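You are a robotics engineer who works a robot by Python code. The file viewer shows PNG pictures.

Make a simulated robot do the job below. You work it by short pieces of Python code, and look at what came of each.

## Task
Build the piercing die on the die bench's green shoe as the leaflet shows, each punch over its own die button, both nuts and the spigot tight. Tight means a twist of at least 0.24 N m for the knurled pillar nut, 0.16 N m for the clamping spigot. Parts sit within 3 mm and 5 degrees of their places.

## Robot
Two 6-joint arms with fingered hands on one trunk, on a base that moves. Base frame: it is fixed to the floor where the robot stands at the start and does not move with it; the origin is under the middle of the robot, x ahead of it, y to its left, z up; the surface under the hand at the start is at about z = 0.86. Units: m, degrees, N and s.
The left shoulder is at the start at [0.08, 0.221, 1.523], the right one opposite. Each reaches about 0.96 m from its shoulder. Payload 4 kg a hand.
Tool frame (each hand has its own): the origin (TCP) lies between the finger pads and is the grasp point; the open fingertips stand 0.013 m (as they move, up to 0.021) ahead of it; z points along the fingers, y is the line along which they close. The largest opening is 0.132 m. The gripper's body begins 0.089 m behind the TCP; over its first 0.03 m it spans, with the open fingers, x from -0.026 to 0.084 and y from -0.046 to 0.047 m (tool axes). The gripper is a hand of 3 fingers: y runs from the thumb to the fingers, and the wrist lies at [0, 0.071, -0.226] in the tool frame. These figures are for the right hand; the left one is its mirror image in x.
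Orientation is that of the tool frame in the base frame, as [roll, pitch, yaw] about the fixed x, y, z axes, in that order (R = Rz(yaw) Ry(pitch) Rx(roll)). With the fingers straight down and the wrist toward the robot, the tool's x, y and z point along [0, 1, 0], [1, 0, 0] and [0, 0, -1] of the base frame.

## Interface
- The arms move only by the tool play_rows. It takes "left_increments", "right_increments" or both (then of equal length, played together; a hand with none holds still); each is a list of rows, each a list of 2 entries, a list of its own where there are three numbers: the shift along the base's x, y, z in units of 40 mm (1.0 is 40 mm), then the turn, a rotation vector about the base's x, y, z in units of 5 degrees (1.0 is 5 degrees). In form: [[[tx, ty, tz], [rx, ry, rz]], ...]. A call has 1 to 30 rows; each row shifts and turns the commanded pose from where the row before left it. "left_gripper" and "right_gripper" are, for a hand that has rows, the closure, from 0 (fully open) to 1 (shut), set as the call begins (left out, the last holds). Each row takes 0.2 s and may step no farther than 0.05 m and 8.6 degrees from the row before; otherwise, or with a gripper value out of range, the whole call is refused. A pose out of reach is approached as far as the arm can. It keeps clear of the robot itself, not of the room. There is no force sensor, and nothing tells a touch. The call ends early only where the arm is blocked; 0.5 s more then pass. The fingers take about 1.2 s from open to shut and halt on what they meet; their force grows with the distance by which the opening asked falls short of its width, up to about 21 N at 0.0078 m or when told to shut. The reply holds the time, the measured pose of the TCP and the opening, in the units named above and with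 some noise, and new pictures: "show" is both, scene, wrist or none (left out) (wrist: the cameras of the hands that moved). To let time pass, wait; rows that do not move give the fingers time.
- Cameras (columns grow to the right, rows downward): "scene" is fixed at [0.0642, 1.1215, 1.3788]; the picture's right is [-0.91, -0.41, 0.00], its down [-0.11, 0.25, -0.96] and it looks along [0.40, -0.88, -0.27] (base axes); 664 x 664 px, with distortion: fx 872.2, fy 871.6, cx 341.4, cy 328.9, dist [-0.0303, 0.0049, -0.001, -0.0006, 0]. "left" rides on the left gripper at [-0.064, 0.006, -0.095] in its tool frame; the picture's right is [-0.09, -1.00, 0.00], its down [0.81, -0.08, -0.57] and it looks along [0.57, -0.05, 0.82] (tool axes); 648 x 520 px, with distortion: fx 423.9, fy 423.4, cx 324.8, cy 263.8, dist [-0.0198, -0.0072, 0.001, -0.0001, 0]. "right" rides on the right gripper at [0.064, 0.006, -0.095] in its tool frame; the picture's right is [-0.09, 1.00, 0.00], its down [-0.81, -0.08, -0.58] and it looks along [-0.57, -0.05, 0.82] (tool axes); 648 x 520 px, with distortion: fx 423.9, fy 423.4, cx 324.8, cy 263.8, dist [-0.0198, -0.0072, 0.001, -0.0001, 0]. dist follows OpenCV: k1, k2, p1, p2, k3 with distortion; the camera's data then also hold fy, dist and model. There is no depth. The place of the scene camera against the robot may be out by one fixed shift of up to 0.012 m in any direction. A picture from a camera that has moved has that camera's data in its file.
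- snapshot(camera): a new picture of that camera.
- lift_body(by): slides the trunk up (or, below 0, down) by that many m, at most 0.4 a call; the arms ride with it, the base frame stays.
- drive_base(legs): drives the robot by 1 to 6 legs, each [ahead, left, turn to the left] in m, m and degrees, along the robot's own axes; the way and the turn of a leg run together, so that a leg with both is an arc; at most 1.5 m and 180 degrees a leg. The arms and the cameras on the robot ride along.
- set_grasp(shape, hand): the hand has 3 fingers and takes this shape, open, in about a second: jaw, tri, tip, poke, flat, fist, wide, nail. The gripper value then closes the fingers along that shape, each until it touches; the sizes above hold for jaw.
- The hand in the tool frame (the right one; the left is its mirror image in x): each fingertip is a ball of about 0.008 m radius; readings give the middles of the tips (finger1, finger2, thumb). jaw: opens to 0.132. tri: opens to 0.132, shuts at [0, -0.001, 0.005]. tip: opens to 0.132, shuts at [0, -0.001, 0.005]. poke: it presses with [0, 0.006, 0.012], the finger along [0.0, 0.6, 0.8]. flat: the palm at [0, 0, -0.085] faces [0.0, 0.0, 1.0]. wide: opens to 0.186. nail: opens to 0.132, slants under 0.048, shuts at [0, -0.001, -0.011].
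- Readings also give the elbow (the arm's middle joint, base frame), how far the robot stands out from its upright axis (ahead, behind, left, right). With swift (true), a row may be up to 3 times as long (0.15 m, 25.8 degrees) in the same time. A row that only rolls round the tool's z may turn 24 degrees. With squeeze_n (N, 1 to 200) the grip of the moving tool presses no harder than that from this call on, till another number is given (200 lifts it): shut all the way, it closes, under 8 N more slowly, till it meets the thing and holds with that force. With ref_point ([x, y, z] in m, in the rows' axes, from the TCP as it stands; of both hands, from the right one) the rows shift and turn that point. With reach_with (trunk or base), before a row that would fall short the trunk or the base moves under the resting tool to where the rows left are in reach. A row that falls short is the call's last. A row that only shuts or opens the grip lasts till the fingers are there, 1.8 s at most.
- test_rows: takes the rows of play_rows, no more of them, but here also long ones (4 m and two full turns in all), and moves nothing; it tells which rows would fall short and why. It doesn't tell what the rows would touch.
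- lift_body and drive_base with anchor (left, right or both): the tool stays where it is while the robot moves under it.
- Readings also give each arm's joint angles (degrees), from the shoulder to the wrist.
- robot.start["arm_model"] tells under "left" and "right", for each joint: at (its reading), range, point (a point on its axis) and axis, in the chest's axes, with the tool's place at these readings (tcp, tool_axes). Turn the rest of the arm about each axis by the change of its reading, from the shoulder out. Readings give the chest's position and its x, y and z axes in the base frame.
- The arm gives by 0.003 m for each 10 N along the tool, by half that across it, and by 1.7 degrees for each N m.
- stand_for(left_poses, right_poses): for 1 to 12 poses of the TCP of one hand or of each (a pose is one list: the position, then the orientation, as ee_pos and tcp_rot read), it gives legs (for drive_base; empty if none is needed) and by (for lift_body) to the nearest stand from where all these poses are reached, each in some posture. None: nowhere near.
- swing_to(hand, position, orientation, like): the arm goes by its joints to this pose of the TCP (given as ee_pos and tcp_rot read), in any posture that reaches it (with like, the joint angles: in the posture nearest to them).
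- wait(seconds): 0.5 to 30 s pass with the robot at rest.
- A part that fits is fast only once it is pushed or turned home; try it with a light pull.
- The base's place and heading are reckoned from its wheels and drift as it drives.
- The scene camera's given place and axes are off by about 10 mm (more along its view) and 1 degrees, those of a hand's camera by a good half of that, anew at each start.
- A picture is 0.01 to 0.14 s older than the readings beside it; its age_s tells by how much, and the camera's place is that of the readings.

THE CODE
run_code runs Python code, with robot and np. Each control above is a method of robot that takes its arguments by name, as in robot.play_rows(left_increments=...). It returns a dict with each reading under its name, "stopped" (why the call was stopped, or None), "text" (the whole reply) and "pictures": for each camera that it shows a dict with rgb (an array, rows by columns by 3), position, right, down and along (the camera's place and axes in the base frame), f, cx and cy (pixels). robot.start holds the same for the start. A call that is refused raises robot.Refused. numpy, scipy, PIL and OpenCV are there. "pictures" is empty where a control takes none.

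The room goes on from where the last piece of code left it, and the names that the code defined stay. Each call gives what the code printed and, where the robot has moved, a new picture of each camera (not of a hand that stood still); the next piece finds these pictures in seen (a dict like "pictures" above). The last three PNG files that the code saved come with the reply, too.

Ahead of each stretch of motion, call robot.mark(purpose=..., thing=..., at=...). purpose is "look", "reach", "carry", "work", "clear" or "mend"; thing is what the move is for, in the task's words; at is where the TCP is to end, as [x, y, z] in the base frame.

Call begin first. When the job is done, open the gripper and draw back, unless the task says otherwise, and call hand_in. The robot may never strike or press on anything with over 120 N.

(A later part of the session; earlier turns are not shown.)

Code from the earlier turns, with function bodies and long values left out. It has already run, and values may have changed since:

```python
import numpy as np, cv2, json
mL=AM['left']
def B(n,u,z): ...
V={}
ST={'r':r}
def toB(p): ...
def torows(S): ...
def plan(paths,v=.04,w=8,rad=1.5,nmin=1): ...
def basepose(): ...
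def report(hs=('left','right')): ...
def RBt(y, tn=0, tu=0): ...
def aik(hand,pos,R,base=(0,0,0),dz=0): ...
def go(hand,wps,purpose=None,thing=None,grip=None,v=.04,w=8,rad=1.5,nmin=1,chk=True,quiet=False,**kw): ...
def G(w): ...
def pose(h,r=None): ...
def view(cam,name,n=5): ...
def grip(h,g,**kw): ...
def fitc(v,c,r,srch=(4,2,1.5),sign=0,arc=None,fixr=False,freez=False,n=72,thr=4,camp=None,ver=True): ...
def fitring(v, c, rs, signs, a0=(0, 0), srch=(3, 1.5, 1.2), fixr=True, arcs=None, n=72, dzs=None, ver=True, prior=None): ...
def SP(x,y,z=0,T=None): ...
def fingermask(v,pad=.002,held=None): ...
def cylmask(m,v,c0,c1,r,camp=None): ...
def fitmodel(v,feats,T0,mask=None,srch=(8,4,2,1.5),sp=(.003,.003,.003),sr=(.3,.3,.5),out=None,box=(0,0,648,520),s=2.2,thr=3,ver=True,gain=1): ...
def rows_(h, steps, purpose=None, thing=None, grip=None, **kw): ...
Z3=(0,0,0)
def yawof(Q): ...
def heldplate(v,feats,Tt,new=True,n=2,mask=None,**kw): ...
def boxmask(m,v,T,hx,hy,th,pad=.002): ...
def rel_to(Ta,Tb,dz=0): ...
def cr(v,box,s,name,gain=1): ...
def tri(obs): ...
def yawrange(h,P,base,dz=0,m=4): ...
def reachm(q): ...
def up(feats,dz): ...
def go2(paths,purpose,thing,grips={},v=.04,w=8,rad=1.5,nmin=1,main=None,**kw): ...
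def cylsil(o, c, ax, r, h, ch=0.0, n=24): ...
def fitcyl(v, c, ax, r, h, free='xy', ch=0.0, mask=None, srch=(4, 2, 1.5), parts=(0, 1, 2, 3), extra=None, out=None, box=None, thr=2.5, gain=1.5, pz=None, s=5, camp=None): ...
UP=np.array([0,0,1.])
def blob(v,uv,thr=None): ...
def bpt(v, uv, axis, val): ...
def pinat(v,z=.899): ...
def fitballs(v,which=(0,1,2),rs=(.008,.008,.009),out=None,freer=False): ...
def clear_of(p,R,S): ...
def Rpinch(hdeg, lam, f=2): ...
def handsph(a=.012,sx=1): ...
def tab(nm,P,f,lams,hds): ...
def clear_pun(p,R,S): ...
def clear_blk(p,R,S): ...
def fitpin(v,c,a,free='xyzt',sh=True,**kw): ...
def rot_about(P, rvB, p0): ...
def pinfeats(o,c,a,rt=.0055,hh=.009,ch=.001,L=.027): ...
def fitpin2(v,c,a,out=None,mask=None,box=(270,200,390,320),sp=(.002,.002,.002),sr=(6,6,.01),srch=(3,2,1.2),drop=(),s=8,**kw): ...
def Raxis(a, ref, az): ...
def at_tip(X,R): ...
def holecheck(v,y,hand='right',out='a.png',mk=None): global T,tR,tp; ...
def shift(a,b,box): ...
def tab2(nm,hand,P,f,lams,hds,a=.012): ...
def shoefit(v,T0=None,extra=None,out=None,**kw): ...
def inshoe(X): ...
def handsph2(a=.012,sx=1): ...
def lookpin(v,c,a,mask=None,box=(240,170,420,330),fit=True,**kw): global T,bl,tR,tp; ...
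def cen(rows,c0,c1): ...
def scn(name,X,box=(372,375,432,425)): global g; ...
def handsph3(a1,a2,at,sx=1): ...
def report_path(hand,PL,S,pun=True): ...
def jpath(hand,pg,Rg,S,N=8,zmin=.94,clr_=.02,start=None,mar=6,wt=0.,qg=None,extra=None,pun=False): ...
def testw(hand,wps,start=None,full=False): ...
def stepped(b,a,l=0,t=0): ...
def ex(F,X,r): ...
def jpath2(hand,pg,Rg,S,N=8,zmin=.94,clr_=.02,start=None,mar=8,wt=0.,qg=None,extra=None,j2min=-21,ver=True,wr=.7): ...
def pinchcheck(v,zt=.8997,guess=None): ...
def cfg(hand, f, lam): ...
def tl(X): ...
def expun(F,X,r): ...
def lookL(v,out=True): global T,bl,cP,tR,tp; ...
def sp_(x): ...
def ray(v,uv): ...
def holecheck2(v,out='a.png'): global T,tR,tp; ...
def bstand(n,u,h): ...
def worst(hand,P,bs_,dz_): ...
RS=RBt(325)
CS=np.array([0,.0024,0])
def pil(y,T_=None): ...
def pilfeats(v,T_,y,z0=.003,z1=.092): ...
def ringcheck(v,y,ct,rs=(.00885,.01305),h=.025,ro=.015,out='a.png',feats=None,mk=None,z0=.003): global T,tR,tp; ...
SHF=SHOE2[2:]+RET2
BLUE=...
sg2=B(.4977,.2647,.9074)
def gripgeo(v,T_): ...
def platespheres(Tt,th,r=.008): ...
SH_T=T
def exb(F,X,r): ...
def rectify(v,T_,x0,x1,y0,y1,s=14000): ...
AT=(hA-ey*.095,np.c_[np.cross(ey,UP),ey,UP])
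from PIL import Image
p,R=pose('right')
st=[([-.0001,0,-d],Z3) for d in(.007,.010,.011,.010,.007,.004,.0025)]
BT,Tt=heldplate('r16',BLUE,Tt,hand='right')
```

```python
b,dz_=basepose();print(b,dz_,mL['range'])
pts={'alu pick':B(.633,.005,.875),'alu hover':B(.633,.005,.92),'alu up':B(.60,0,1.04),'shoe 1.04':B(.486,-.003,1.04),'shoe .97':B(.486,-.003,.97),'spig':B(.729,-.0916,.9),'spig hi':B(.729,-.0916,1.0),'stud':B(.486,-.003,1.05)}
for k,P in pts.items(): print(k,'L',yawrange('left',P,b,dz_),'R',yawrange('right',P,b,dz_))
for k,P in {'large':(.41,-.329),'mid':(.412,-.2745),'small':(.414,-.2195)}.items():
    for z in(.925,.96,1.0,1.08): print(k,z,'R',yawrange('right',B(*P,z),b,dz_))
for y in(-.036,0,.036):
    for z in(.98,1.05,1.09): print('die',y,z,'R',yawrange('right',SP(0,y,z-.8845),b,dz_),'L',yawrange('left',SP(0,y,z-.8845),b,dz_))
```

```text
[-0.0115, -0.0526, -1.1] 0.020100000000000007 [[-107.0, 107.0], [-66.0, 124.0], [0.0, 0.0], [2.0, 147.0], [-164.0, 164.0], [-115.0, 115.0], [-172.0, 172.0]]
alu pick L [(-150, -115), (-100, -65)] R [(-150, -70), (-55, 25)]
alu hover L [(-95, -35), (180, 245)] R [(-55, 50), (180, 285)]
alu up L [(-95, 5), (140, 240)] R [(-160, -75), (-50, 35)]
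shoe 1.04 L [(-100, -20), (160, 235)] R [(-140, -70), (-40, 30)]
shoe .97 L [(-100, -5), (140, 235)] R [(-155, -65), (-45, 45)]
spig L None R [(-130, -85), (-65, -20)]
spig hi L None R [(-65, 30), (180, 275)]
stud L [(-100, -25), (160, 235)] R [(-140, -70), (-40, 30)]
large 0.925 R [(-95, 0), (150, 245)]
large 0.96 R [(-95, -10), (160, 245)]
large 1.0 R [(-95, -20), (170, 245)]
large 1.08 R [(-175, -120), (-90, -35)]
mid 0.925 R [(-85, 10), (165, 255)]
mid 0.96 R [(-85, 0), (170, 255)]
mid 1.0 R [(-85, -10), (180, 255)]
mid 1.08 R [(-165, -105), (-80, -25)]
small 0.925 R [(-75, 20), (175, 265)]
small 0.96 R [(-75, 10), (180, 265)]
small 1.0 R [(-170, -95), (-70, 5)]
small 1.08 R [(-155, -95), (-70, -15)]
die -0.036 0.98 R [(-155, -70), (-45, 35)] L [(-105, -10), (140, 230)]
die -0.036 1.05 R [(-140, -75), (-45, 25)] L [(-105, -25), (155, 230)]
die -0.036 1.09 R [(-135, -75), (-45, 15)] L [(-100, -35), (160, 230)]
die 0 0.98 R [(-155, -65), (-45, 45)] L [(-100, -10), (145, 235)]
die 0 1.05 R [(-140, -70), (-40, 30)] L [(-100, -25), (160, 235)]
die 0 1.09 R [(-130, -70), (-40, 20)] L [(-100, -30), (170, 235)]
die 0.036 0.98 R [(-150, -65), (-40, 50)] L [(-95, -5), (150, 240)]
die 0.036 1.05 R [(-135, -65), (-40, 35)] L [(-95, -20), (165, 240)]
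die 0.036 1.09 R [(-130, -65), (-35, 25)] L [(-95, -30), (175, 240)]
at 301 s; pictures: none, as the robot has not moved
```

```python
rows_('right',[([0,0,-.002],Z3)],'carry','stripper plate')
p0,R0=pose('right');S=handsph2(.042)
PP={'large':B(.410,-.329,.9255),'mid':B(.412,-.2745,.9255),'small':B(.414,-.2195,.9255)}
pu=p0+[0,0,.118];pg=PP['large']+[0,0,.03];Rg=RBt(236)
F=jpath2('right',pg,Rg,S,N=6,zmin=.93,start=(pu,R0),extra=expun,wt=.1)
wps=[(p0+[0,0,.06],R0),(pu,R0)]+F
PL=plan({'right':wps},.04,8,1.5);report_path('right',PL,S);print(len(PL['right']))
```

```text
cmd [ 0.  0. -2.] moved [ 0.0975  0.0222 -0.2   ] now [486.4181  -4.6504 919.5   ] w 0.0506 t 301.7 None
[ 0.485 -0.004  1.038] 267 [-0.03 -0.   -1.  ] [ -29.    3.    0.  110.  -26.  -84. -141.]
[ 0.481 -0.053  1.026] 263 [-0.01 -0.   -1.  ] [ -24.   -2.    0.  114.  -26.  -82. -140.]
[ 0.475 -0.101  1.014] 259 [-0.01  0.   -1.  ] [ -19.   -7.    0.  117.  -26.  -79. -140.]
[ 0.466 -0.147  1.002] 254 [-0.01  0.   -1.  ] [ -13.  -12.    0.  119.  -25.  -77. -141.]
[ 0.454 -0.193  0.991] 250 [-0.01  0.   -1.  ] [  -6.  -16.    0.  121.  -24.  -73. -142.]
[ 0.44  -0.239  0.979] 246 [-0.02  0.   -1.  ] [   2.  -19.    0.  121.  -22.  -70. -144.]
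[ 0.426 -0.284  0.967] 241 [-0.03  0.   -1.  ] [  11.  -21.    0.  121.  -20.  -67. -148.]
[ 0.41  -0.329  0.956] 236 [-0.  0. -1.] [  21.  -24.    0.  121.  -18.  -61. -151.]
right 13 margins [41, 39, 36, 34, 32, 32, 30, 28, 27, 26, 26, 24, 22, 21] end [  21.  -24.    0.  121.  -18.  -61. -151.]
pil [10, 23, 58, 72, 60, 36, 18, 39, 64, 96, 128, 161, 188, 200]
zmin [0.905, 0.924, 0.96, 0.992, 1.009, 1.01, 1.001, 0.991, 0.981, 0.972, 0.962, 0.952, 0.945, 0.942]
pun [162, 173, 197, 201, 192, 167, 132, 98, 68, 48, 38, 32, 26, 29]
max joint step [7. 4. 0. 6. 2. 5. 3.] j6 [-67. -70. -75. -80. -82. -82. -80. -77. -75. -72. -69. -66. -63. -61.]
14
at 302 s; pictures: scene
```

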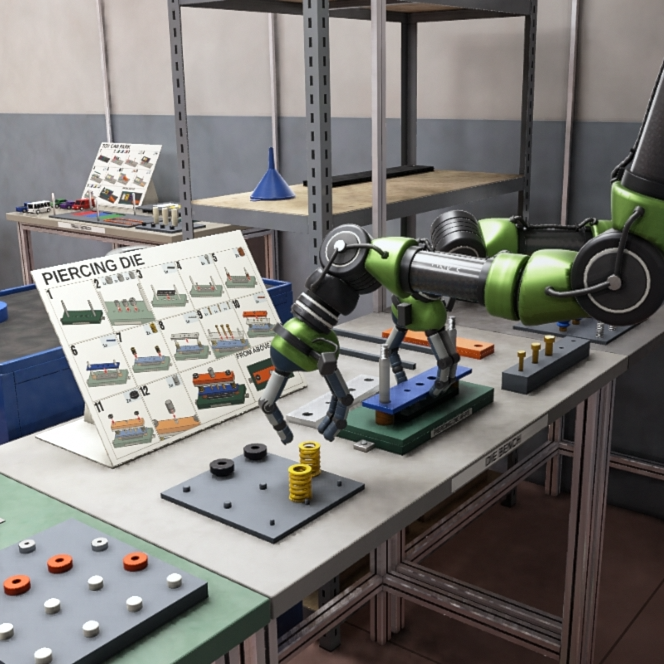

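```python
b,dz_=basepose()
for k in PP:
    for y in(190,205,220,235,250):
        print(k,y,[np.round(aik('right',PP[k]+[0,0,z],RBt(y),b,dz_)).tolist() if aik('right',PP[k]+[0,0,z],RBt(y),b,dz_) is not None else None for z in(0,.03,.07)])
print(np.round(aik('left',B(.633,.005,.875),RBt(273),b,dz_)),np.round(aik('left',B(.486,-.003,1.04),RBt(268),b,dz_)),np.round(aik('left',B(.486,-.003,.97),RBt(268),b,dz_)))
```

```text
large 190 [[13.0, -17.0, 0.0, 110.0, -39.0, -86.0, -101.0], [13.0, -17.0, 0.0, 115.0, -39.0, -90.0, -104.0], [13.0, -16.0, 0.0, 122.0, -39.0, -95.0, -109.0]]
large 205 [[14.0, -20.0, 0.0, 113.0, -36.0, -75.0, -114.0], [14.0, -20.0, 0.0, 118.0, -35.0, -79.0, -117.0], [14.0, -19.0, 0.0, 124.0, -35.0, -85.0, -121.0]]
large 220 [[17.0, -22.0, 0.0, 114.0, -30.0, -65.0, -129.0], [17.0, -22.0, 0.0, 119.0, -29.0, -69.0, -132.0], [17.0, -21.0, 0.0, 126.0, -28.0, -75.0, -135.0]]
large 235 [[21.0, -24.0, 0.0, 115.0, -20.0, -57.0, -148.0], [21.0, -24.0, 0.0, 120.0, -19.0, -61.0, -150.0], [21.0, -23.0, 0.0, 127.0, -18.0, -68.0, -152.0]]
large 250 [[25.0, -24.0, 0.0, 116.0, -5.0, -52.0, -171.0], [25.0, -25.0, 0.0, 121.0, -5.0, -57.0, -172.0], [25.0, -24.0, 0.0, 127.0, -5.0, -64.0, -173.0]]
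mid 190 [[2.0, -16.0, 0.0, 110.0, -40.0, -93.0, -93.0], [2.0, -16.0, 0.0, 115.0, -40.0, -97.0, -96.0], [2.0, -15.0, 0.0, 121.0, -41.0, -102.0, -100.0]]
mid 205 [[2.0, -19.0, 0.0, 112.0, -39.0, -83.0, -104.0], [2.0, -19.0, 0.0, 117.0, -38.0, -87.0, -107.0], [2.0, -18.0, 0.0, 123.0, -38.0, -92.0, -112.0]]
mid 220 [[4.0, -21.0, 0.0, 114.0, -35.0, -72.0, -117.0], [4.0, -21.0, 0.0, 119.0, -34.0, -76.0, -120.0], [4.0, -21.0, 0.0, 125.0, -33.0, -82.0, -124.0]]
mid 235 [[7.0, -24.0, 0.0, 115.0, -28.0, -62.0, -134.0], [7.0, -24.0, 0.0, 120.0, -27.0, -67.0, -136.0], [7.0, -23.0, 0.0, 127.0, -26.0, -73.0, -139.0]]
mid 250 [[11.0, -25.0, 0.0, 116.0, -16.0, -55.0, -154.0], [11.0, -25.0, 0.0, 121.0, -15.0, -59.0, -156.0], [11.0, -25.0, 0.0, 128.0, -14.0, -66.0, -158.0]]
small 190 [[-9.0, -13.0, 0.0, 108.0, -40.0, -100.0, -85.0], [-9.0, -13.0, 0.0, 113.0, -41.0, -104.0, -88.0], [-9.0, -13.0, 0.0, 119.0, -42.0, -109.0, -93.0]]
small 205 [[-9.0, -16.0, 0.0, 110.0, -40.0, -90.0, -96.0], [-9.0, -16.0, 0.0, 115.0, -40.0, -94.0, -99.0], [-9.0, -16.0, 0.0, 121.0, -41.0, -99.0, -103.0]]
small 220 [[-8.0, -19.0, 0.0, 112.0, -38.0, -80.0, -108.0], [-8.0, -19.0, 0.0, 117.0, -37.0, -84.0, -111.0], [-8.0, -18.0, 0.0, 123.0, -37.0, -89.0, -115.0]]
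small 235 [[-6.0, -22.0, 0.0, 114.0, -33.0, -69.0, -122.0], [-6.0, -22.0, 0.0, 119.0, -32.0, -74.0, -125.0], [-6.0, -21.0, 0.0, 125.0, -31.0, -79.0, -128.0]]
small 250 [[-3.0, -24.0, 0.0, 115.0, -25.0, -60.0, -139.0], [-3.0, -24.0, 0.0, 120.0, -24.0, -64.0, -141.0], [-3.0, -23.0, 0.0, 127.0, -23.0, -71.0, -144.0]]
[ -30.   35.    0.   35.  -24.  -35. -143.] [ -37.    8.    0.  105.  -15.  -75. -158.] [ -37.    6.    0.   95.  -16.  -64. -154.]
at 302 s; pictures: none, as the robot has not moved
```

```python
p0,R0=pose('right');print(toB(p0));S=handsph2(.04)
pu=p0+[0,0,.118];pg=PP['large']+[0,0,.028];Rg=RBt(224)
F=jpath2('right',pg,Rg,S,N=6,zmin=.93,start=(pu,R0),extra=expun,wt=.1,ver=False)
F[0]=(F[0][0]+[0,0,.008],F[0][1]);F[1]=(F[1][0]+[0,0,.012],F[1][1]);F[2]=(F[2][0]+[0,0,.008],F[2][1])
wps=[(p0+[0,0,.06],R0),(pu,R0)]+F
PL=plan({'right':wps},.04,8,1.5);report_path('right',PL,S)
print(robot.test_rows(right_increments=torows(PL['right']))['text'][:200])
robot.mark(purpose='clear',thing='stripper plate',at=[float(x) for x in pu])
grip('right',.5)
rw=torows(PL['right'])
r=robot.play_rows(right_increments=rw[:3]);ST['r']=r;print(r['stopped'],r['time']) if False else None
view('right','r17',3);report(['right'])
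```

```text
[ 0.4848 -0.004   0.9199]
right 13 margins [41, 39, 36, 34, 32, 31, 29, 28, 27, 27, 27, 27, 27, 28] end [  18.  -23.    0.  119.  -27.  -67. -136.]
pil [10, 24, 58, 71, 59, 36, 20, 35, 59, 89, 119, 151, 177, 189]
zmin [0.905, 0.924, 0.96, 0.994, 1.013, 1.017, 1.009, 0.998, 0.985, 0.972, 0.961, 0.951, 0.943, 0.94]
pun [162, 173, 197, 202, 194, 171, 137, 104, 72, 48, 36, 30, 20, 21]
max joint step [7. 4. 0. 6. 1. 5. 3.] j6 [-67. -70. -75. -80. -83. -84. -83. -81. -78. -76. -73. -70. -68. -67.]
every row is in reach
right fingertips at the last pose, as now bent (base frame): [[0.301, -0.39, 0.945], [0.321, -0.376, 0.945], [0.345, -0.44, 0.946]]
w 0.0664 [[0.0119, 0.0407, 0.0053], [-0.0117, 0.0416, 0.0049], [0.0002, -0.0429, 0.004]] None 303.1
right B [ 0.4851 -0.009   1.0046] byaw 265.89 z [-0.0273 -0.0022 -0.9996] w 0.0661 [-28.5, 1.4, 0.0, 105.6, -26.5, -78.6, -137.1]
t 304.3 stopped None base [-0.0115, -0.0526, -1.1] chest z 1.5425
at 304 s; pictures: scene, right
```

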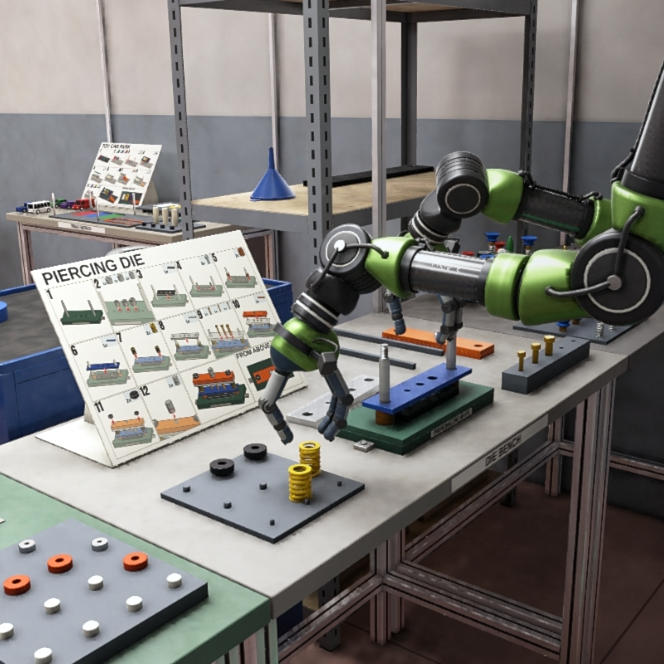

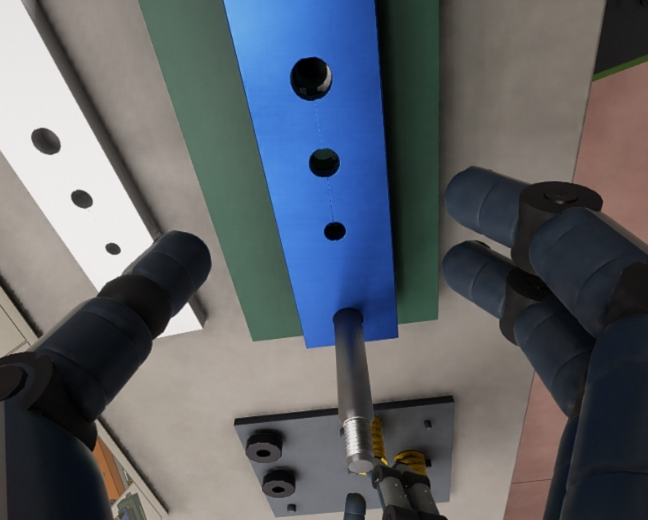

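```python
v='r17'
m=fingermask(v);cylmask(m,v,SP(0,.095,.031),pil(.095),.009)
BT=fitmodel(v,BLUE,(SP(0,0,.031),SH_T[1]),m,sr=(1,1,.5));rel_to(BT,SH_T)
m=fingermask(v);cylmask(m,v,SP(0,.095,.031),pil(.095),.009);boxmask(m,v,BT,.028,.115,.006)
Tn=fitmodel(v,SHF[:4]+pilfeats(v,SH_T,.095,.035),SH_T,None,out='a.png');print(toB(Tn[0])*1000,yawof(Tn[1]));rel_to(BT,Tn)
print('AT',toB(AT[0])*1000,yawof(AT[1]))
view('left','l60',5);Image.fromarray(V['l60']['rgb']).save('b.png')
import linecache
ks=sorted([k for k in linecache.cache if str(k).startswith(('code','<code'))],key=lambda k:int(''.join(c for c in k if c.isdigit()) or 0));print(ks[-5:],len(ks))
```

```text
r17 shift mm [-0.4761  0.7913 -0.013 ] rot deg [ 0.7385  1.4489 -0.0502]
    [('c[ 0. 36.  0.]', 48, 48, -0.25), ('c[0 0 0]', 48, 48, -0.39), ('c[  0. -36.   0.]', 43, 48, -0.23), ('l[-28.   0.   0.]', 34, 35, 0.16), ('l[28.  0.  0.]', 37, 37, 0.23), ('l[  0. 115.   0.]', 6, 7, 0.71)]
offset mm [-0.4761  0.7913 30.987 ] rot deg [ 0.7385  1.4489 -0.0502]
r17 shift mm [0.044  0.4137 0.5491] rot deg [-0.1615 -0.0037 -0.1302]
    [('l[-60.   0.   0.]', 35, 37, -0.03), ('l[70.  0.  0.]', 41, 41, -0.07), ('l[  5. 135.   0.]', 12, 25, 0.16), ('l[ 8. 94. 64.]', 14, 14, 0.13), ('l[-8. 95. 64.]', 14, 14, 0.23)]
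[485.8587  -2.8882 885.0491] -2.1801638499838454
offset mm [-0.5188  0.2906 30.4389] rot deg [0.8983 1.4536 0.082 ]
AT [633.3041   5.1541 871.5614] 3.367640046352866
['code246', 'code247', 'code248', 'code249', 'code250'] 251
at 304 s; pictures: a.png, b.png
```

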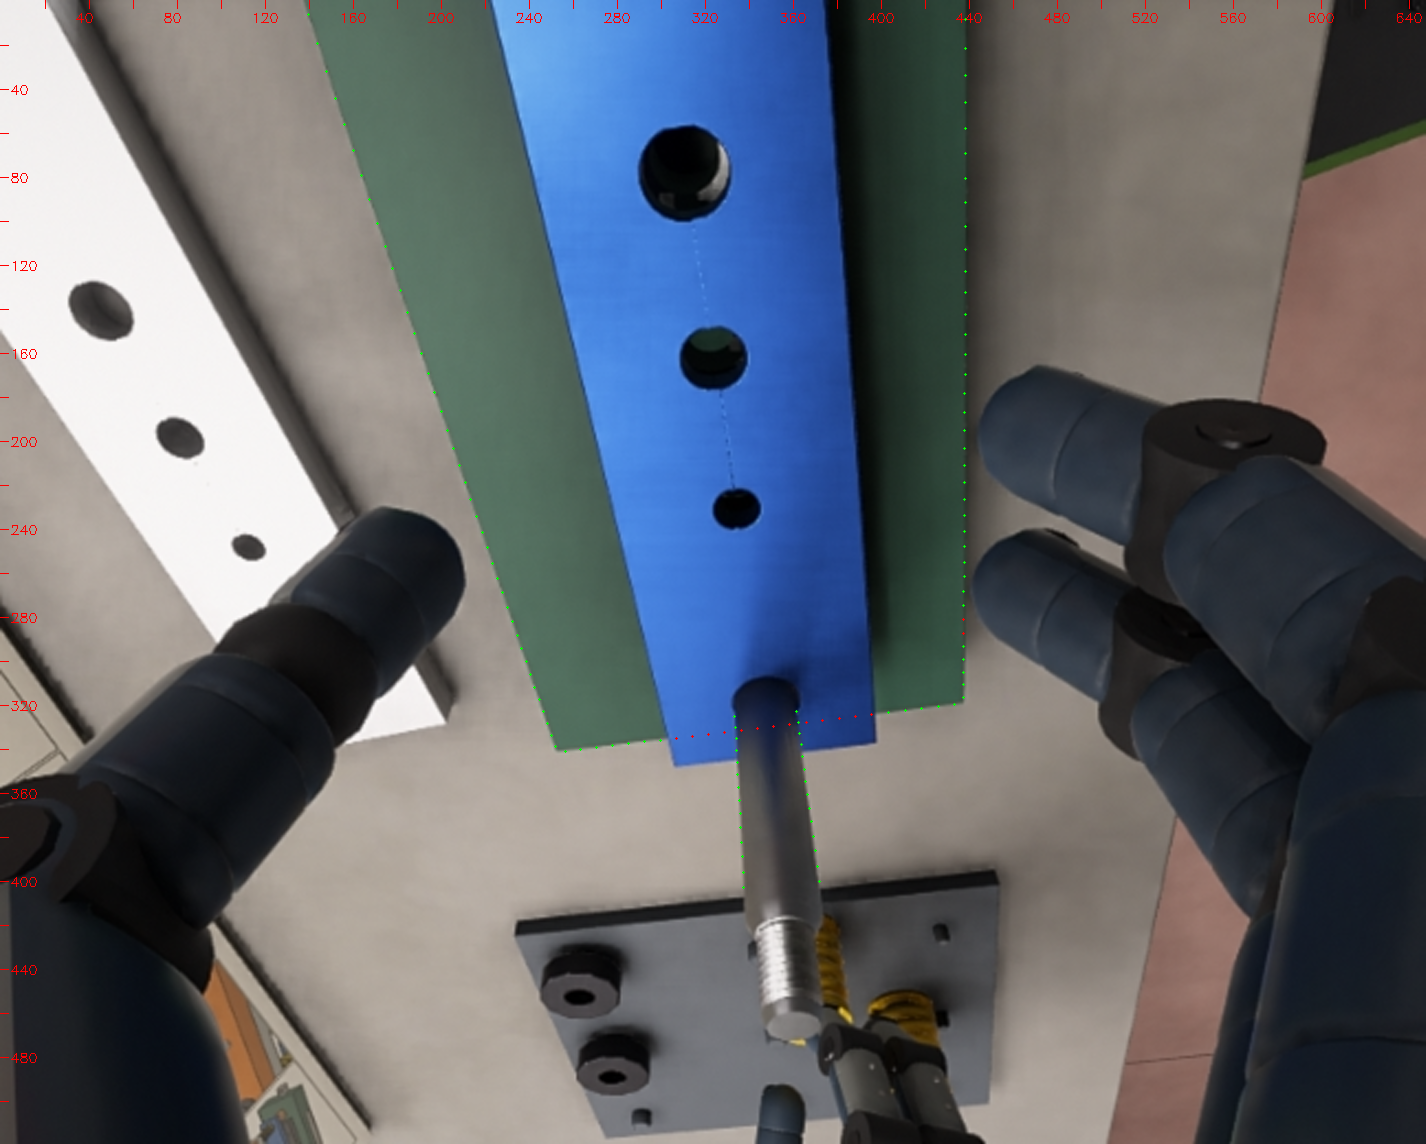

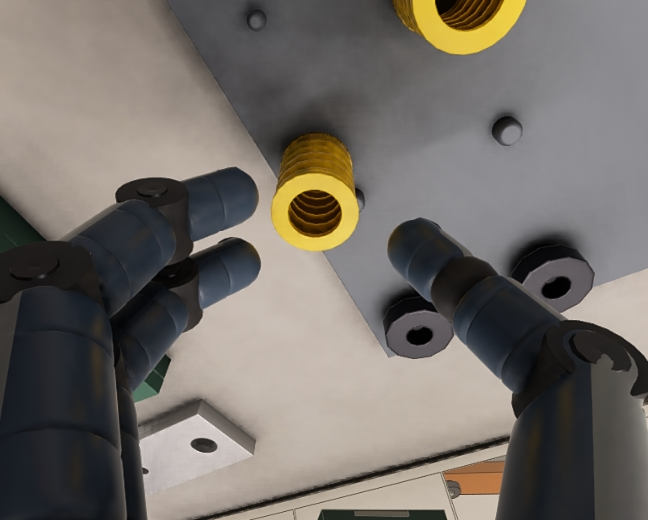

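```python
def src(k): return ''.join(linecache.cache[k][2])
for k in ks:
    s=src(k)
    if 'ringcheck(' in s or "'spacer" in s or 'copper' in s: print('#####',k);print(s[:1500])
```

```text
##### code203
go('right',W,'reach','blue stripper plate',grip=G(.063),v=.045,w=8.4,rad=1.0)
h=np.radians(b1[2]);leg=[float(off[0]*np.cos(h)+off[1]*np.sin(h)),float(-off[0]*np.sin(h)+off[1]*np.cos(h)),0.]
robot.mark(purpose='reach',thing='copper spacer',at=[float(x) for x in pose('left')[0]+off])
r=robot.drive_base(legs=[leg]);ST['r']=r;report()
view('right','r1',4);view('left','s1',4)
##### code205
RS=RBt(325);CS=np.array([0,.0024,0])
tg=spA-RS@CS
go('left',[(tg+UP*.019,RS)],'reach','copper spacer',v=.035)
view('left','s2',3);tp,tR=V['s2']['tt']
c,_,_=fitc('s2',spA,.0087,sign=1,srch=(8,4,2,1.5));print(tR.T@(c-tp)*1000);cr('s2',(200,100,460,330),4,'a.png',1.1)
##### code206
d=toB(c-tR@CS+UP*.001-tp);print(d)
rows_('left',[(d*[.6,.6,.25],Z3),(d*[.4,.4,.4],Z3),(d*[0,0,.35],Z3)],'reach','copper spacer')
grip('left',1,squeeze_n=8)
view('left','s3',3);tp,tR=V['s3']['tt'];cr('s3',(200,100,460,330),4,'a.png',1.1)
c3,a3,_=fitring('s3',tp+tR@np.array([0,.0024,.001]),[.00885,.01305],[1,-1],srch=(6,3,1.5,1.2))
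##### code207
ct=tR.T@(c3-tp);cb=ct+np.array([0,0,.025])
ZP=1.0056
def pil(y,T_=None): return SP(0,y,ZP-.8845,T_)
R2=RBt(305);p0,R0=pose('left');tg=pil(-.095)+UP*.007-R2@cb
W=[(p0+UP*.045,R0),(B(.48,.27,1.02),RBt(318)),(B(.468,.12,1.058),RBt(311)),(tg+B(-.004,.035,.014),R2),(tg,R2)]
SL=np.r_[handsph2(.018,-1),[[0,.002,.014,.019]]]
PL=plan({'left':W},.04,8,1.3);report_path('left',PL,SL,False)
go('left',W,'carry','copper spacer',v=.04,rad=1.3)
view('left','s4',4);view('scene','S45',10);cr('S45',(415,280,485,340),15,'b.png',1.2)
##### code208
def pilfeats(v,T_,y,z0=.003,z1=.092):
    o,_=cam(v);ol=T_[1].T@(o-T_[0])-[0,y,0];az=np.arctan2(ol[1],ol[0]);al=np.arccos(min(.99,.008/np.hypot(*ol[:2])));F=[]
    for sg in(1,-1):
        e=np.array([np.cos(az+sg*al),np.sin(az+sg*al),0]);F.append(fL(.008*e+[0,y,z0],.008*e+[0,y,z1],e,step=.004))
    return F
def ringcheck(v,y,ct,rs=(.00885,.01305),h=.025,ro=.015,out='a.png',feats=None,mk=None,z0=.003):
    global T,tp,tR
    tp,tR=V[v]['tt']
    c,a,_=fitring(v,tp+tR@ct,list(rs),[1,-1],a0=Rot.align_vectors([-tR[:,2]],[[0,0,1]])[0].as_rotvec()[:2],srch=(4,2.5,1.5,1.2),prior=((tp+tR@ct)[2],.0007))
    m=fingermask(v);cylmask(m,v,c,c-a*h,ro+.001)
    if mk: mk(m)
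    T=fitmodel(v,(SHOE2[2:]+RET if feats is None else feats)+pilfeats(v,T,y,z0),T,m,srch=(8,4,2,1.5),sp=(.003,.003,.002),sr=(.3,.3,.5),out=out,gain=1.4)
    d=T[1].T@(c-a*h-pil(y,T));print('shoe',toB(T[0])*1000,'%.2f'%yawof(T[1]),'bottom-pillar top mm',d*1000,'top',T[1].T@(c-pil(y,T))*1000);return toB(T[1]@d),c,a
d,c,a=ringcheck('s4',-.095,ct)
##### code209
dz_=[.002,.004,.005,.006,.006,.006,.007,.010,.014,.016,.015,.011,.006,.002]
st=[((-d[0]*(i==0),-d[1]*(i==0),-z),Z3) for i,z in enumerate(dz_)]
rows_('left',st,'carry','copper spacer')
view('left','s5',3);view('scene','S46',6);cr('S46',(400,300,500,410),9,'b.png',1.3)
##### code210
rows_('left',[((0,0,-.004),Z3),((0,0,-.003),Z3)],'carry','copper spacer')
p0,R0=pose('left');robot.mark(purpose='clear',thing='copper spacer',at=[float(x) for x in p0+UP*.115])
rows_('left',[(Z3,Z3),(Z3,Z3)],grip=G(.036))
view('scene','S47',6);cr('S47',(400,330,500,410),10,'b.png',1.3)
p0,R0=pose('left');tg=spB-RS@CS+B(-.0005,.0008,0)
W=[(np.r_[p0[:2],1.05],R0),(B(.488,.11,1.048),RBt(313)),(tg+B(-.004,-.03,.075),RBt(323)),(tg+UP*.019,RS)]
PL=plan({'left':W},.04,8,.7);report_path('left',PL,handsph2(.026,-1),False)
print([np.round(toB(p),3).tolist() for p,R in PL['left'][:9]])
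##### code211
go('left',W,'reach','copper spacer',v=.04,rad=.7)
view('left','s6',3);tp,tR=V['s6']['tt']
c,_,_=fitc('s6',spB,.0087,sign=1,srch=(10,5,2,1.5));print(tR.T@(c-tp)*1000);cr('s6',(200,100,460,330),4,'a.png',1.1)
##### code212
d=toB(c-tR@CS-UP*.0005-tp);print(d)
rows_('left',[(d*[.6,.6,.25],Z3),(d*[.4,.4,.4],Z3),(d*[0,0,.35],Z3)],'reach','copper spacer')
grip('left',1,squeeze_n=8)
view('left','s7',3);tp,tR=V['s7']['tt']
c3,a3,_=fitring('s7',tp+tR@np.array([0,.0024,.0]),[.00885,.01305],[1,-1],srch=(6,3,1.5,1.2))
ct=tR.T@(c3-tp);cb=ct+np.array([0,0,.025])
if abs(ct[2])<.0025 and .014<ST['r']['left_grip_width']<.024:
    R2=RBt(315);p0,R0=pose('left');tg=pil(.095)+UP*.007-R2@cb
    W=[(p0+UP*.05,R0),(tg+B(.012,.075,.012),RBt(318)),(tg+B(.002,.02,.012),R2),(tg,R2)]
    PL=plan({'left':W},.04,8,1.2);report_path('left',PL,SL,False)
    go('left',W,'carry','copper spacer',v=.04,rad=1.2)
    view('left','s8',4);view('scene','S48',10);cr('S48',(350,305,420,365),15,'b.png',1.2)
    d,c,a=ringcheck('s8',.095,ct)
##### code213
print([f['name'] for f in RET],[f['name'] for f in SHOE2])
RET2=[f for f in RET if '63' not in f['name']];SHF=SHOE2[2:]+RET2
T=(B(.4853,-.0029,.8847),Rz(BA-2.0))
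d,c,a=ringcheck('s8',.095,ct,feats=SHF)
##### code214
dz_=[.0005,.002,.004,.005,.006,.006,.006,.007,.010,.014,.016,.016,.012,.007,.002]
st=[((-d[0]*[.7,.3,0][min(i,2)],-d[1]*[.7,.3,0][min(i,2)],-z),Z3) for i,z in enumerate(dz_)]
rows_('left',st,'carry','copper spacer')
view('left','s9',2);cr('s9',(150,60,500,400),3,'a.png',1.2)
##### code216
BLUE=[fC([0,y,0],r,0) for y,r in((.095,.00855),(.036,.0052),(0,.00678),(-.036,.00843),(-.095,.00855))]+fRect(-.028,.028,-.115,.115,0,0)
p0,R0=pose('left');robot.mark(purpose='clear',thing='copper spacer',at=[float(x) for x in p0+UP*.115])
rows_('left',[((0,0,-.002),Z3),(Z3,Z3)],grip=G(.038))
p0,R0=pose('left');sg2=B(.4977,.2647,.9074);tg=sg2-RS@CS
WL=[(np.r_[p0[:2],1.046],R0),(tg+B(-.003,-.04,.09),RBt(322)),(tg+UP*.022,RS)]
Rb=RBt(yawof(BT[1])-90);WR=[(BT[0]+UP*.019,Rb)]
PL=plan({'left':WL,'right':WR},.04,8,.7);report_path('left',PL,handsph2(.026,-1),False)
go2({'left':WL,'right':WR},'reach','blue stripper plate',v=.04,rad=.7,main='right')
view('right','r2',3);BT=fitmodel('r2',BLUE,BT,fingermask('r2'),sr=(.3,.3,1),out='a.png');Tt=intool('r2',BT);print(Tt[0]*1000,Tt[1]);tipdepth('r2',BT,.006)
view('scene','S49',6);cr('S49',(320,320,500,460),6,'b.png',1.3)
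at 304 s; pictures: none, as the robot has not moved
```

```python
tp,tR=V['l60']['tt']
c,_,_=fitc('l60',sg2,.00885,sign=1,srch=(8,4,2,1.5));c2,_,_=fitc('l60',c,.0144,srch=(3,2,1.5),arc=(0,180));print(tR.T@(c-tp)*1000)
cc,aa,_=fitring('l60',c,[.00885,.0144],[1,-1],srch=(3,2,1.2))
sg1n,_,_=fitc('l60',B(.4626,.3294,.9074),.0144,srch=(10,4,2,1.5),arc=(20,160),fixr=True)
WL=[(c-RS@CS+UP*.008,RS),(c-RS@CS-UP*.001,RS)]
p0,R0=pose('right')
WR=[(pu+B(0,-.012,.002),RBt(265,-1.5))]+F
PL=plan({'left':WL,'right':WR},.04,8,1.2);report_path('right',PL,handsph2(.04));print([np.round(toB(p),4).tolist() for p,R in PL['left']])
```

```text
l60 B [496.8772 264.1797 907.4   ] dia 17.75 n 72/72 rms 0.12
l60 B [496.8328 264.136  907.4   ] dia 28.98 n 38/72 rms 0.14
[ 0.2218  2.4527 22.0038]
l60 B [496.9138 264.1726 907.3102] tool [ 0.2558  2.4375 22.0937] lean B deg [-0.4569 -0.1263] lean tool [-0.2087  0.3901] inl 122 127 rms 0.16 bias 0.05
l60 B [461.6481 329.4553 907.4   ] dia 28.80 n 28/72 rms 0.19
left 11 margins [45, 45, 46, 46, 46, 47, 47, 48, 48, 48, 48, 49] end [  -8.    6.    0.   84.  -33.  -66. -122.]
right 11 margins [34, 33, 31, 31, 29, 28, 27, 27, 27, 27, 27, 28] end [  18.  -23.    0.  119.  -27.  -67. -136.]
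pil [73, 71, 55, 30, 23, 38, 62, 92, 122, 152, 178, 189]
zmin [0.99, 1.007, 1.016, 1.017, 1.008, 0.996, 0.983, 0.971, 0.96, 0.951, 0.943, 0.94]
pun [202, 206, 190, 163, 131, 98, 68, 46, 35, 29, 20, 21]
max joint step [7. 4. 0. 4. 1. 3. 1.] j6 [-80. -82. -84. -84. -82. -80. -78. -75. -73. -70. -68. -67.]
[[0.4981, 0.2663, 0.9294], [0.4981, 0.2663, 0.9283], [0.4981, 0.2663, 0.9261], [0.4981, 0.2663, 0.9237], [0.4982, 0.2662, 0.9213], [0.4982, 0.2662, 0.9188], [0.4982, 0.2662, 0.9164], [0.4982, 0.2662, 0.914], [0.4983, 0.2661, 0.9116], [0.4983, 0.2661, 0.9092], [0.4983, 0.2661, 0.9072], [0.4983, 0.2661, 0.9064]]
at 304 s; pictures: none, as the robot has not moved
```

```python
WL=[(c-RS@CS+UP*.008,RS),(c-RS@CS-UP*.0015,RS)]
go2({'left':WL,'right':WR},'reach','spring',grips={'right':G(.031)},v=.04,rad=1.2,main='left')
grip('left',1,squeeze_n=8)
view('left','s10',3);tp,tR=V['s10']['tt'];cr('s10',(200,100,460,330),4,'a.png',1.1)
RSP=(.00887,.01448)
c3,a3,_=fitring('s10',tp+tR@np.array([0,.0024,-.001]),list(RSP),[1,-1],srch=(6,3,1.5,1.2))
view('right','p1',5)
```

```text
left B [0.4991 0.2677 0.9063] byaw 325.19 z [ 0.0005 -0.0013 -1.    ] w 0.0373 [-7.2, 6.7, 0.0, 82.8, -33.0, -65.4, -121.8]
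right B [ 0.4104 -0.3297  0.9555] byaw 224.10 z [ 0.0002 -0.0001 -1.    ] w 0.0306 [17.8, -22.4, 0.0, 118.9, -26.7, -66.0, -135.8]
t 307.1 stopped None base [-0.0115, -0.0525, -1.1] chest z 1.5429
  err mm [0.8413 1.5241 0.368 ] deg [-0.0812 -0.0079  0.1928]
  err mm [ 0.352  -0.6728  2.0036] deg [-0.009  -0.008   0.0995]
w 0.0196 [[-0.0119, 0.0185, 0.0045], [0.0115, 0.0174, 0.0064], [0.0002, -0.019, 0.0042]] None 308.6
s10 B [497.5857 267.1407 907.1094] tool [-0.9373  1.112  -0.8475] lean B deg [-0.4249 -0.5642] lean tool [0.0348 0.7746] inl 128 129 rms 0.15 bias 0.05
at 309 s; pictures: scene, right, left, a.png
```

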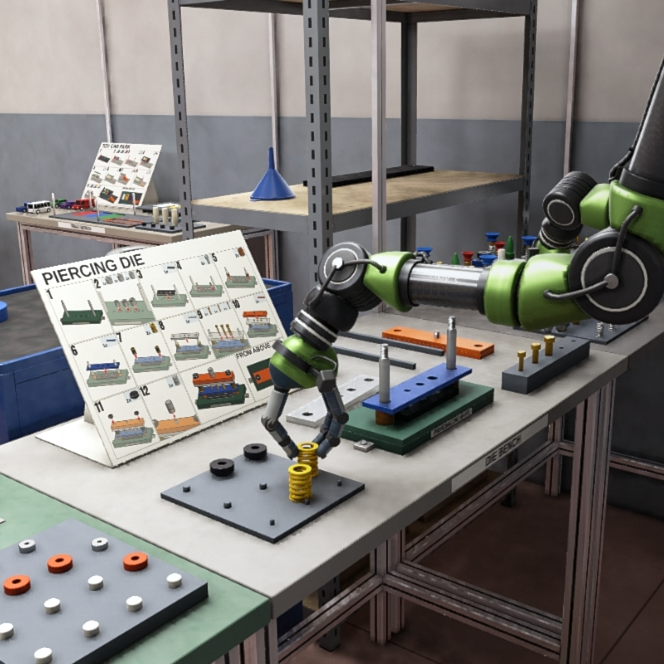

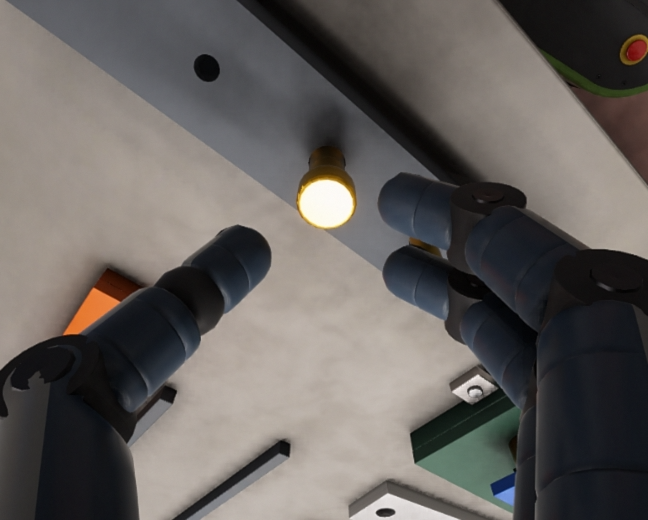

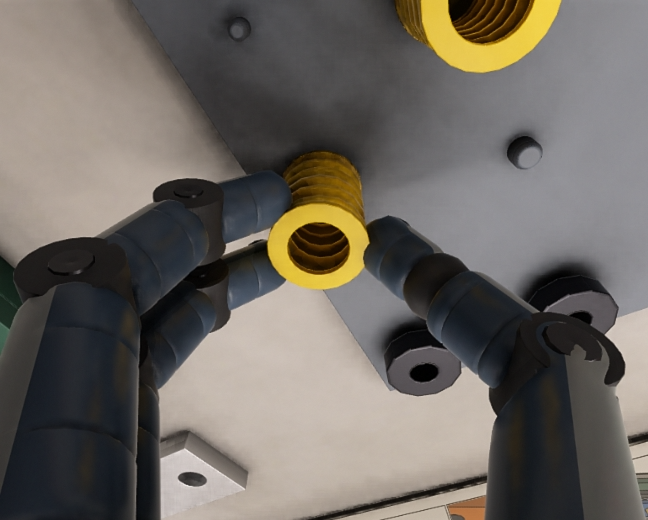

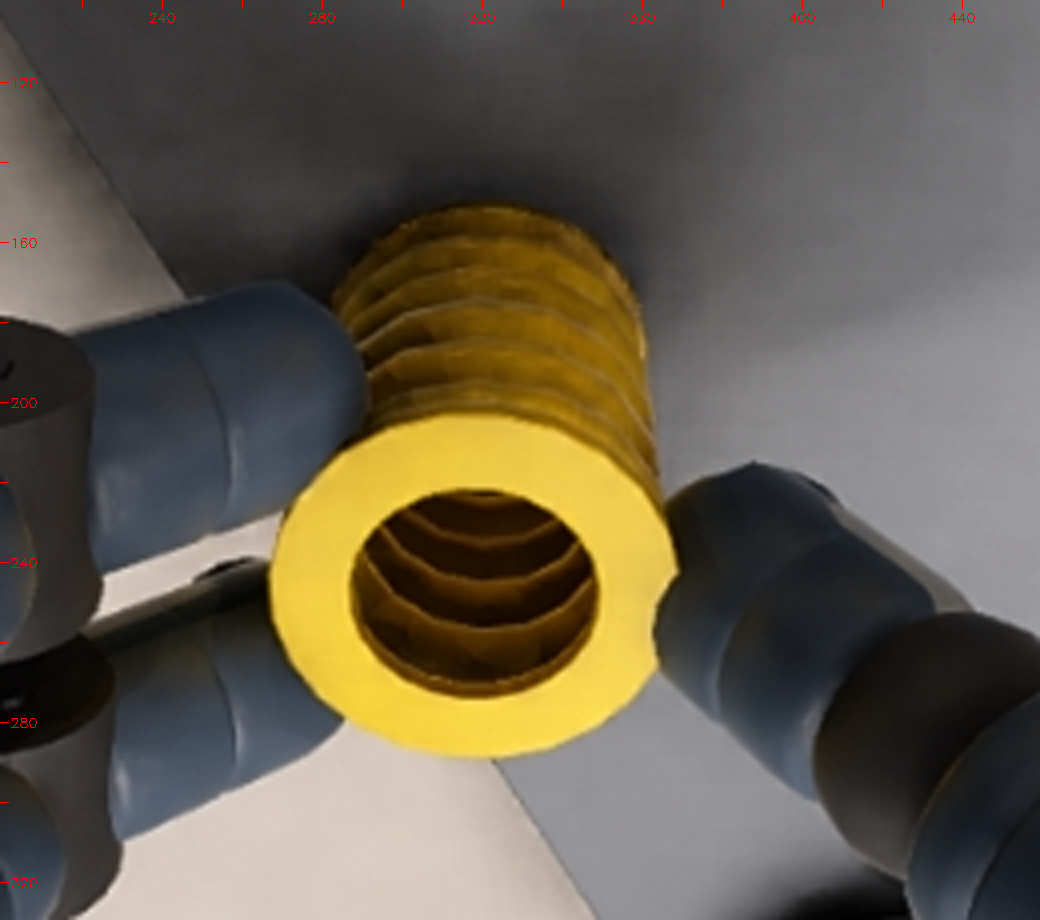

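```python
ct=tR.T@(c3-tp);cb=ct+np.array([0,0,.04])
R2=RBt(305);p0,R0=pose('left');tg=pil(-.095)+UP*.007-R2@cb
W=[(p0+UP*.05,R0),(B(.485,.235,1.04),RBt(318)),(B(.476,.12,1.075),RBt(311)),(tg+B(-.004,.04,.014),R2),(tg,R2)]
SLS=np.r_[handsph2(.019,-1),[[0,.002,.014,.017],[0,.002,.028,.018]]]
PL=plan({'left':W},.04,8,1.3);report_path('left',PL,SLS,False)
go('left',W,'carry','spring',v=.04,rad=1.3)
view('left','s11',4);view('scene','S57',6);cr('S57',(415,270,485,340),13,'b.png',1.2)
BLF=[dict(f,X=f['X']+[0,0,.031]) for f in BLUE]
SHB=SHF[:4]+BLF[1:4]+BLF[5:]
def mk(m): pass
T=SH_T
d,c,a=ringcheck('s11',-.095,ct,RSP,.04,.015,feats=SHB,z0=.035)
```

```text
left 14 margins [49, 46, 42, 37, 33, 29, 26, 23, 21, 20, 19, 19, 19, 19, 20] end [ -51.   20.    0.   89.  -38.  -95. -114.]
pil [113, 113, 108, 104, 97, 83, 58, 32, 21, 30, 57, 60, 26, 5, 0]
zmin [0.86, 0.878, 0.912, 0.948, 0.978, 1.0, 1.013, 1.022, 1.026, 1.026, 1.024, 1.022, 1.017, 1.01, 1.006]
max joint step [5. 3. 0. 7. 1. 5. 4.] j6 [-66. -69. -73. -78. -82. -86. -89. -92. -94. -95. -96. -96. -96. -96. -95.]
left B [ 0.4837 -0.0969  1.0526] byaw 304.86 z [ 0.0001  0.0005 -1.    ] w 0.0183 [-50.7, 20.1, 0.0, 88.9, -38.3, -94.5, -114.3]
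t 312.0 stopped None base [-0.0115, -0.0526, -1.0] chest z 1.5427
  err mm [-0.146   1.5085  0.8296] deg [ 0.0252 -0.0141 -0.1366]
s11 B [ 482.4701  -96.7348 1053.3257] tool [-0.8089  0.9403 -0.7436] lean B deg [-0.1465 -3.0152] lean tool [2.3723 1.8213] inl 108 114 rms 0.17 bias -0.03
s11 shift mm [-0.478  -0.1733 -0.751 ] rot deg [-0.0667  0.2101  0.1097]
    [('l[-60.   0.   0.]', 9, 11, -0.53), ('l[70.  0.  0.]', 3, 31, -1.19), ('l[   5. -135.    0.]', 13, 13, 0.05), ('c[  0. -36.   0.]', 45, 48, -0.25), ('l[-28.   0.   0.]', 13, 13, 0.13), ('l[28.  0.  0.]', 20, 20, 0.3), ('l[   0. -115.    0.]', 2, 6, -1.12), ('l[ -7. -99.  64.]', 11, 13, 0.07), ('l[  5. -89.  64.]', 11, 11, -0.01)]
shoe [485.3161  -3.4561 883.749 ] -1.94 bottom-pillar top mm [-0.1305  3.6353  8.4267] top [-0.3079  1.4816 48.3683]
at 312 s; pictures: scene, left, b.png, a.png
```

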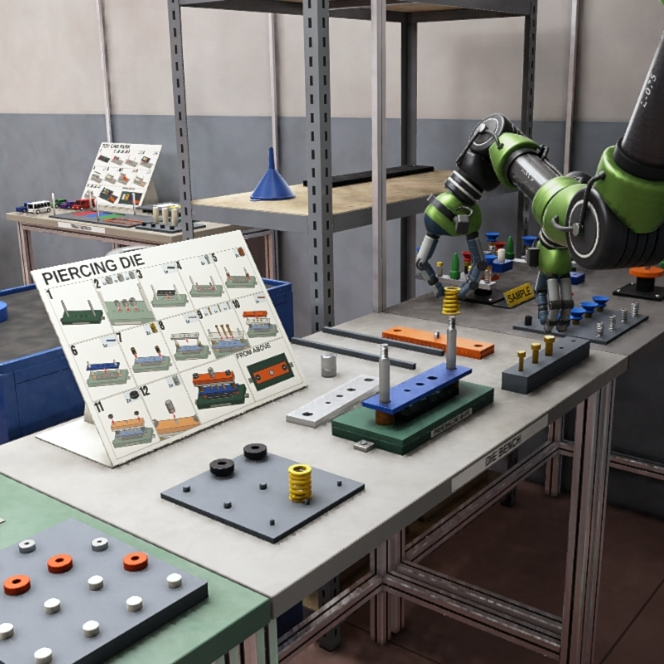

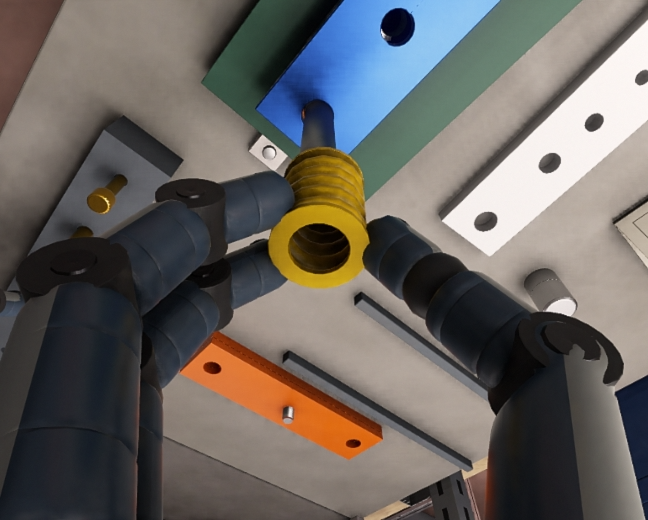

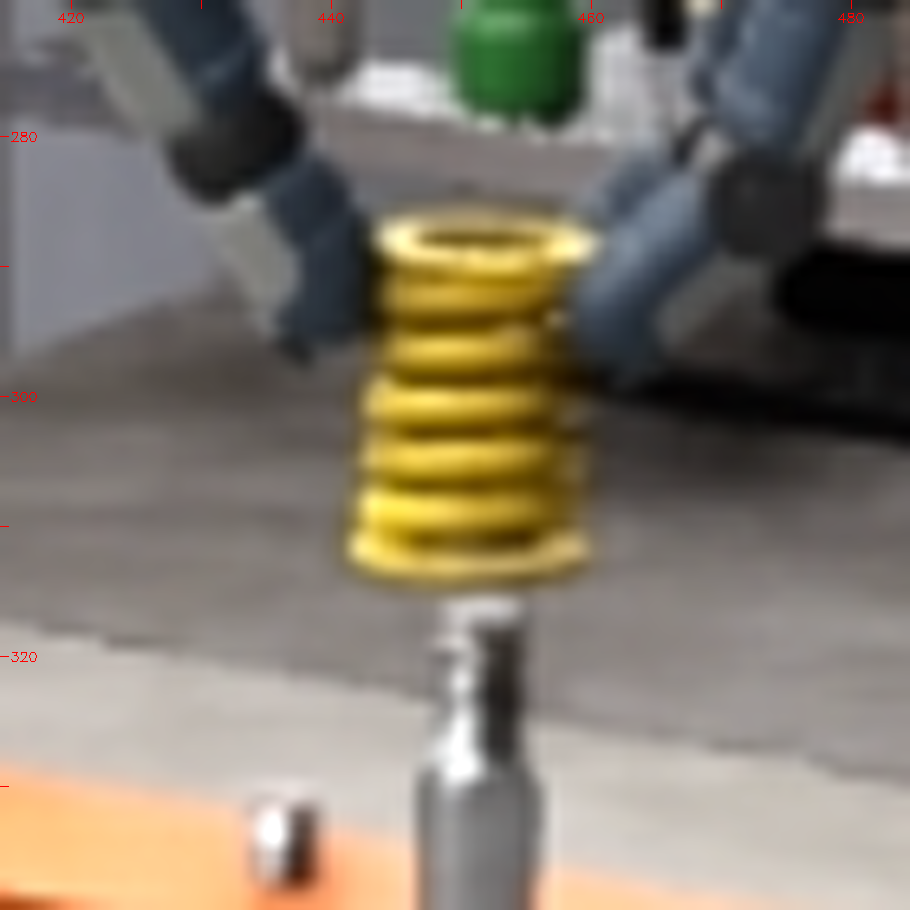

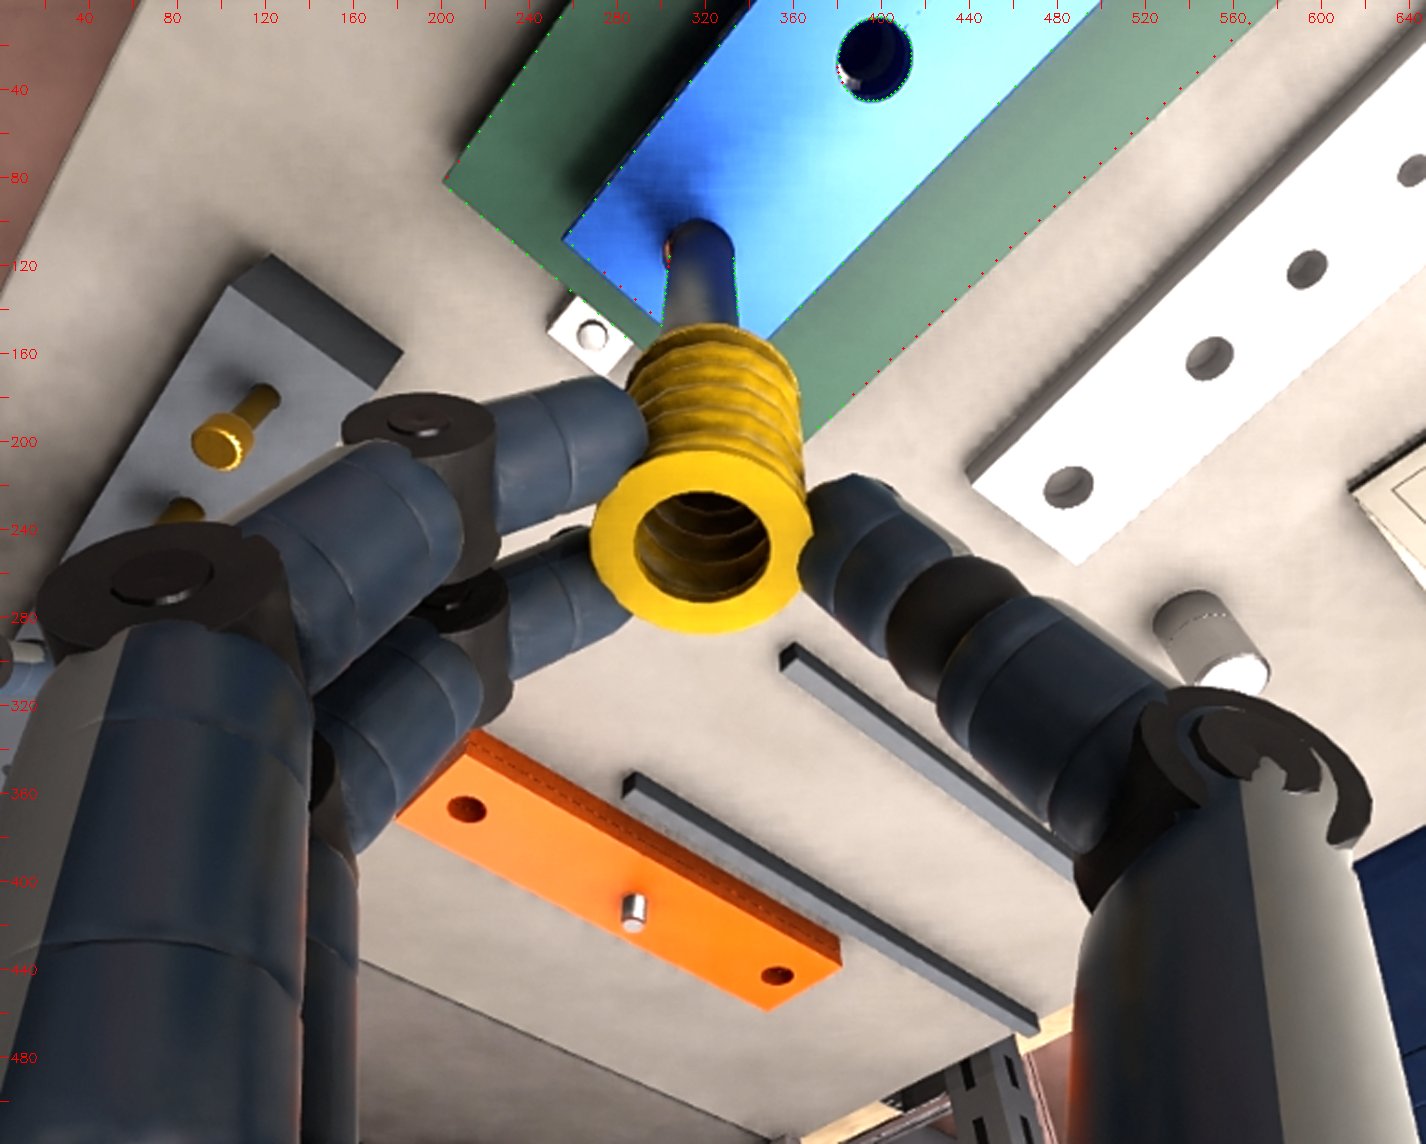

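```python
dz_=[.0005,.002,.004,.005,.006,.006,.006,.007,.010,.014,.015,.012,.007,.002]
print(sum(dz_))
st=[((.0003*[.6,.4,0][min(i,2)],-.0016*[.6,.4,0][min(i,2)],-z),(-2.5*[.6,.4,0][min(i,2)],0,0)) for i,z in enumerate(dz_)]
rows_('left',st,'carry','spring')
view('left','s12',3);tp,tR=V['s12']['tt'];c,a,_=fitring('s12',tp+tR@ct,list(RSP),[1,-1],srch=(6,3,1.5,1.2))
view('scene','S58',4);cr('S58',(400,300,500,410),9,'b.png',1.3)
```

```text
0.0965
cmd [  0.3  -1.6 -96.5] moved [ -0.4877  -2.3669 -94.4   ] now [482.8872 -99.6945 957.6   ] w 0.0188 t 315.1 None
s12 B [482.0981 -98.3083 957.2822] tool [-1.3467  0.7168 -1.5082] lean B deg [0.3182 0.0902] lean tool [2.1369 1.1268] inl 82 89 rms 0.23 bias 0.12
at 315 s; pictures: scene, left, b.png
```

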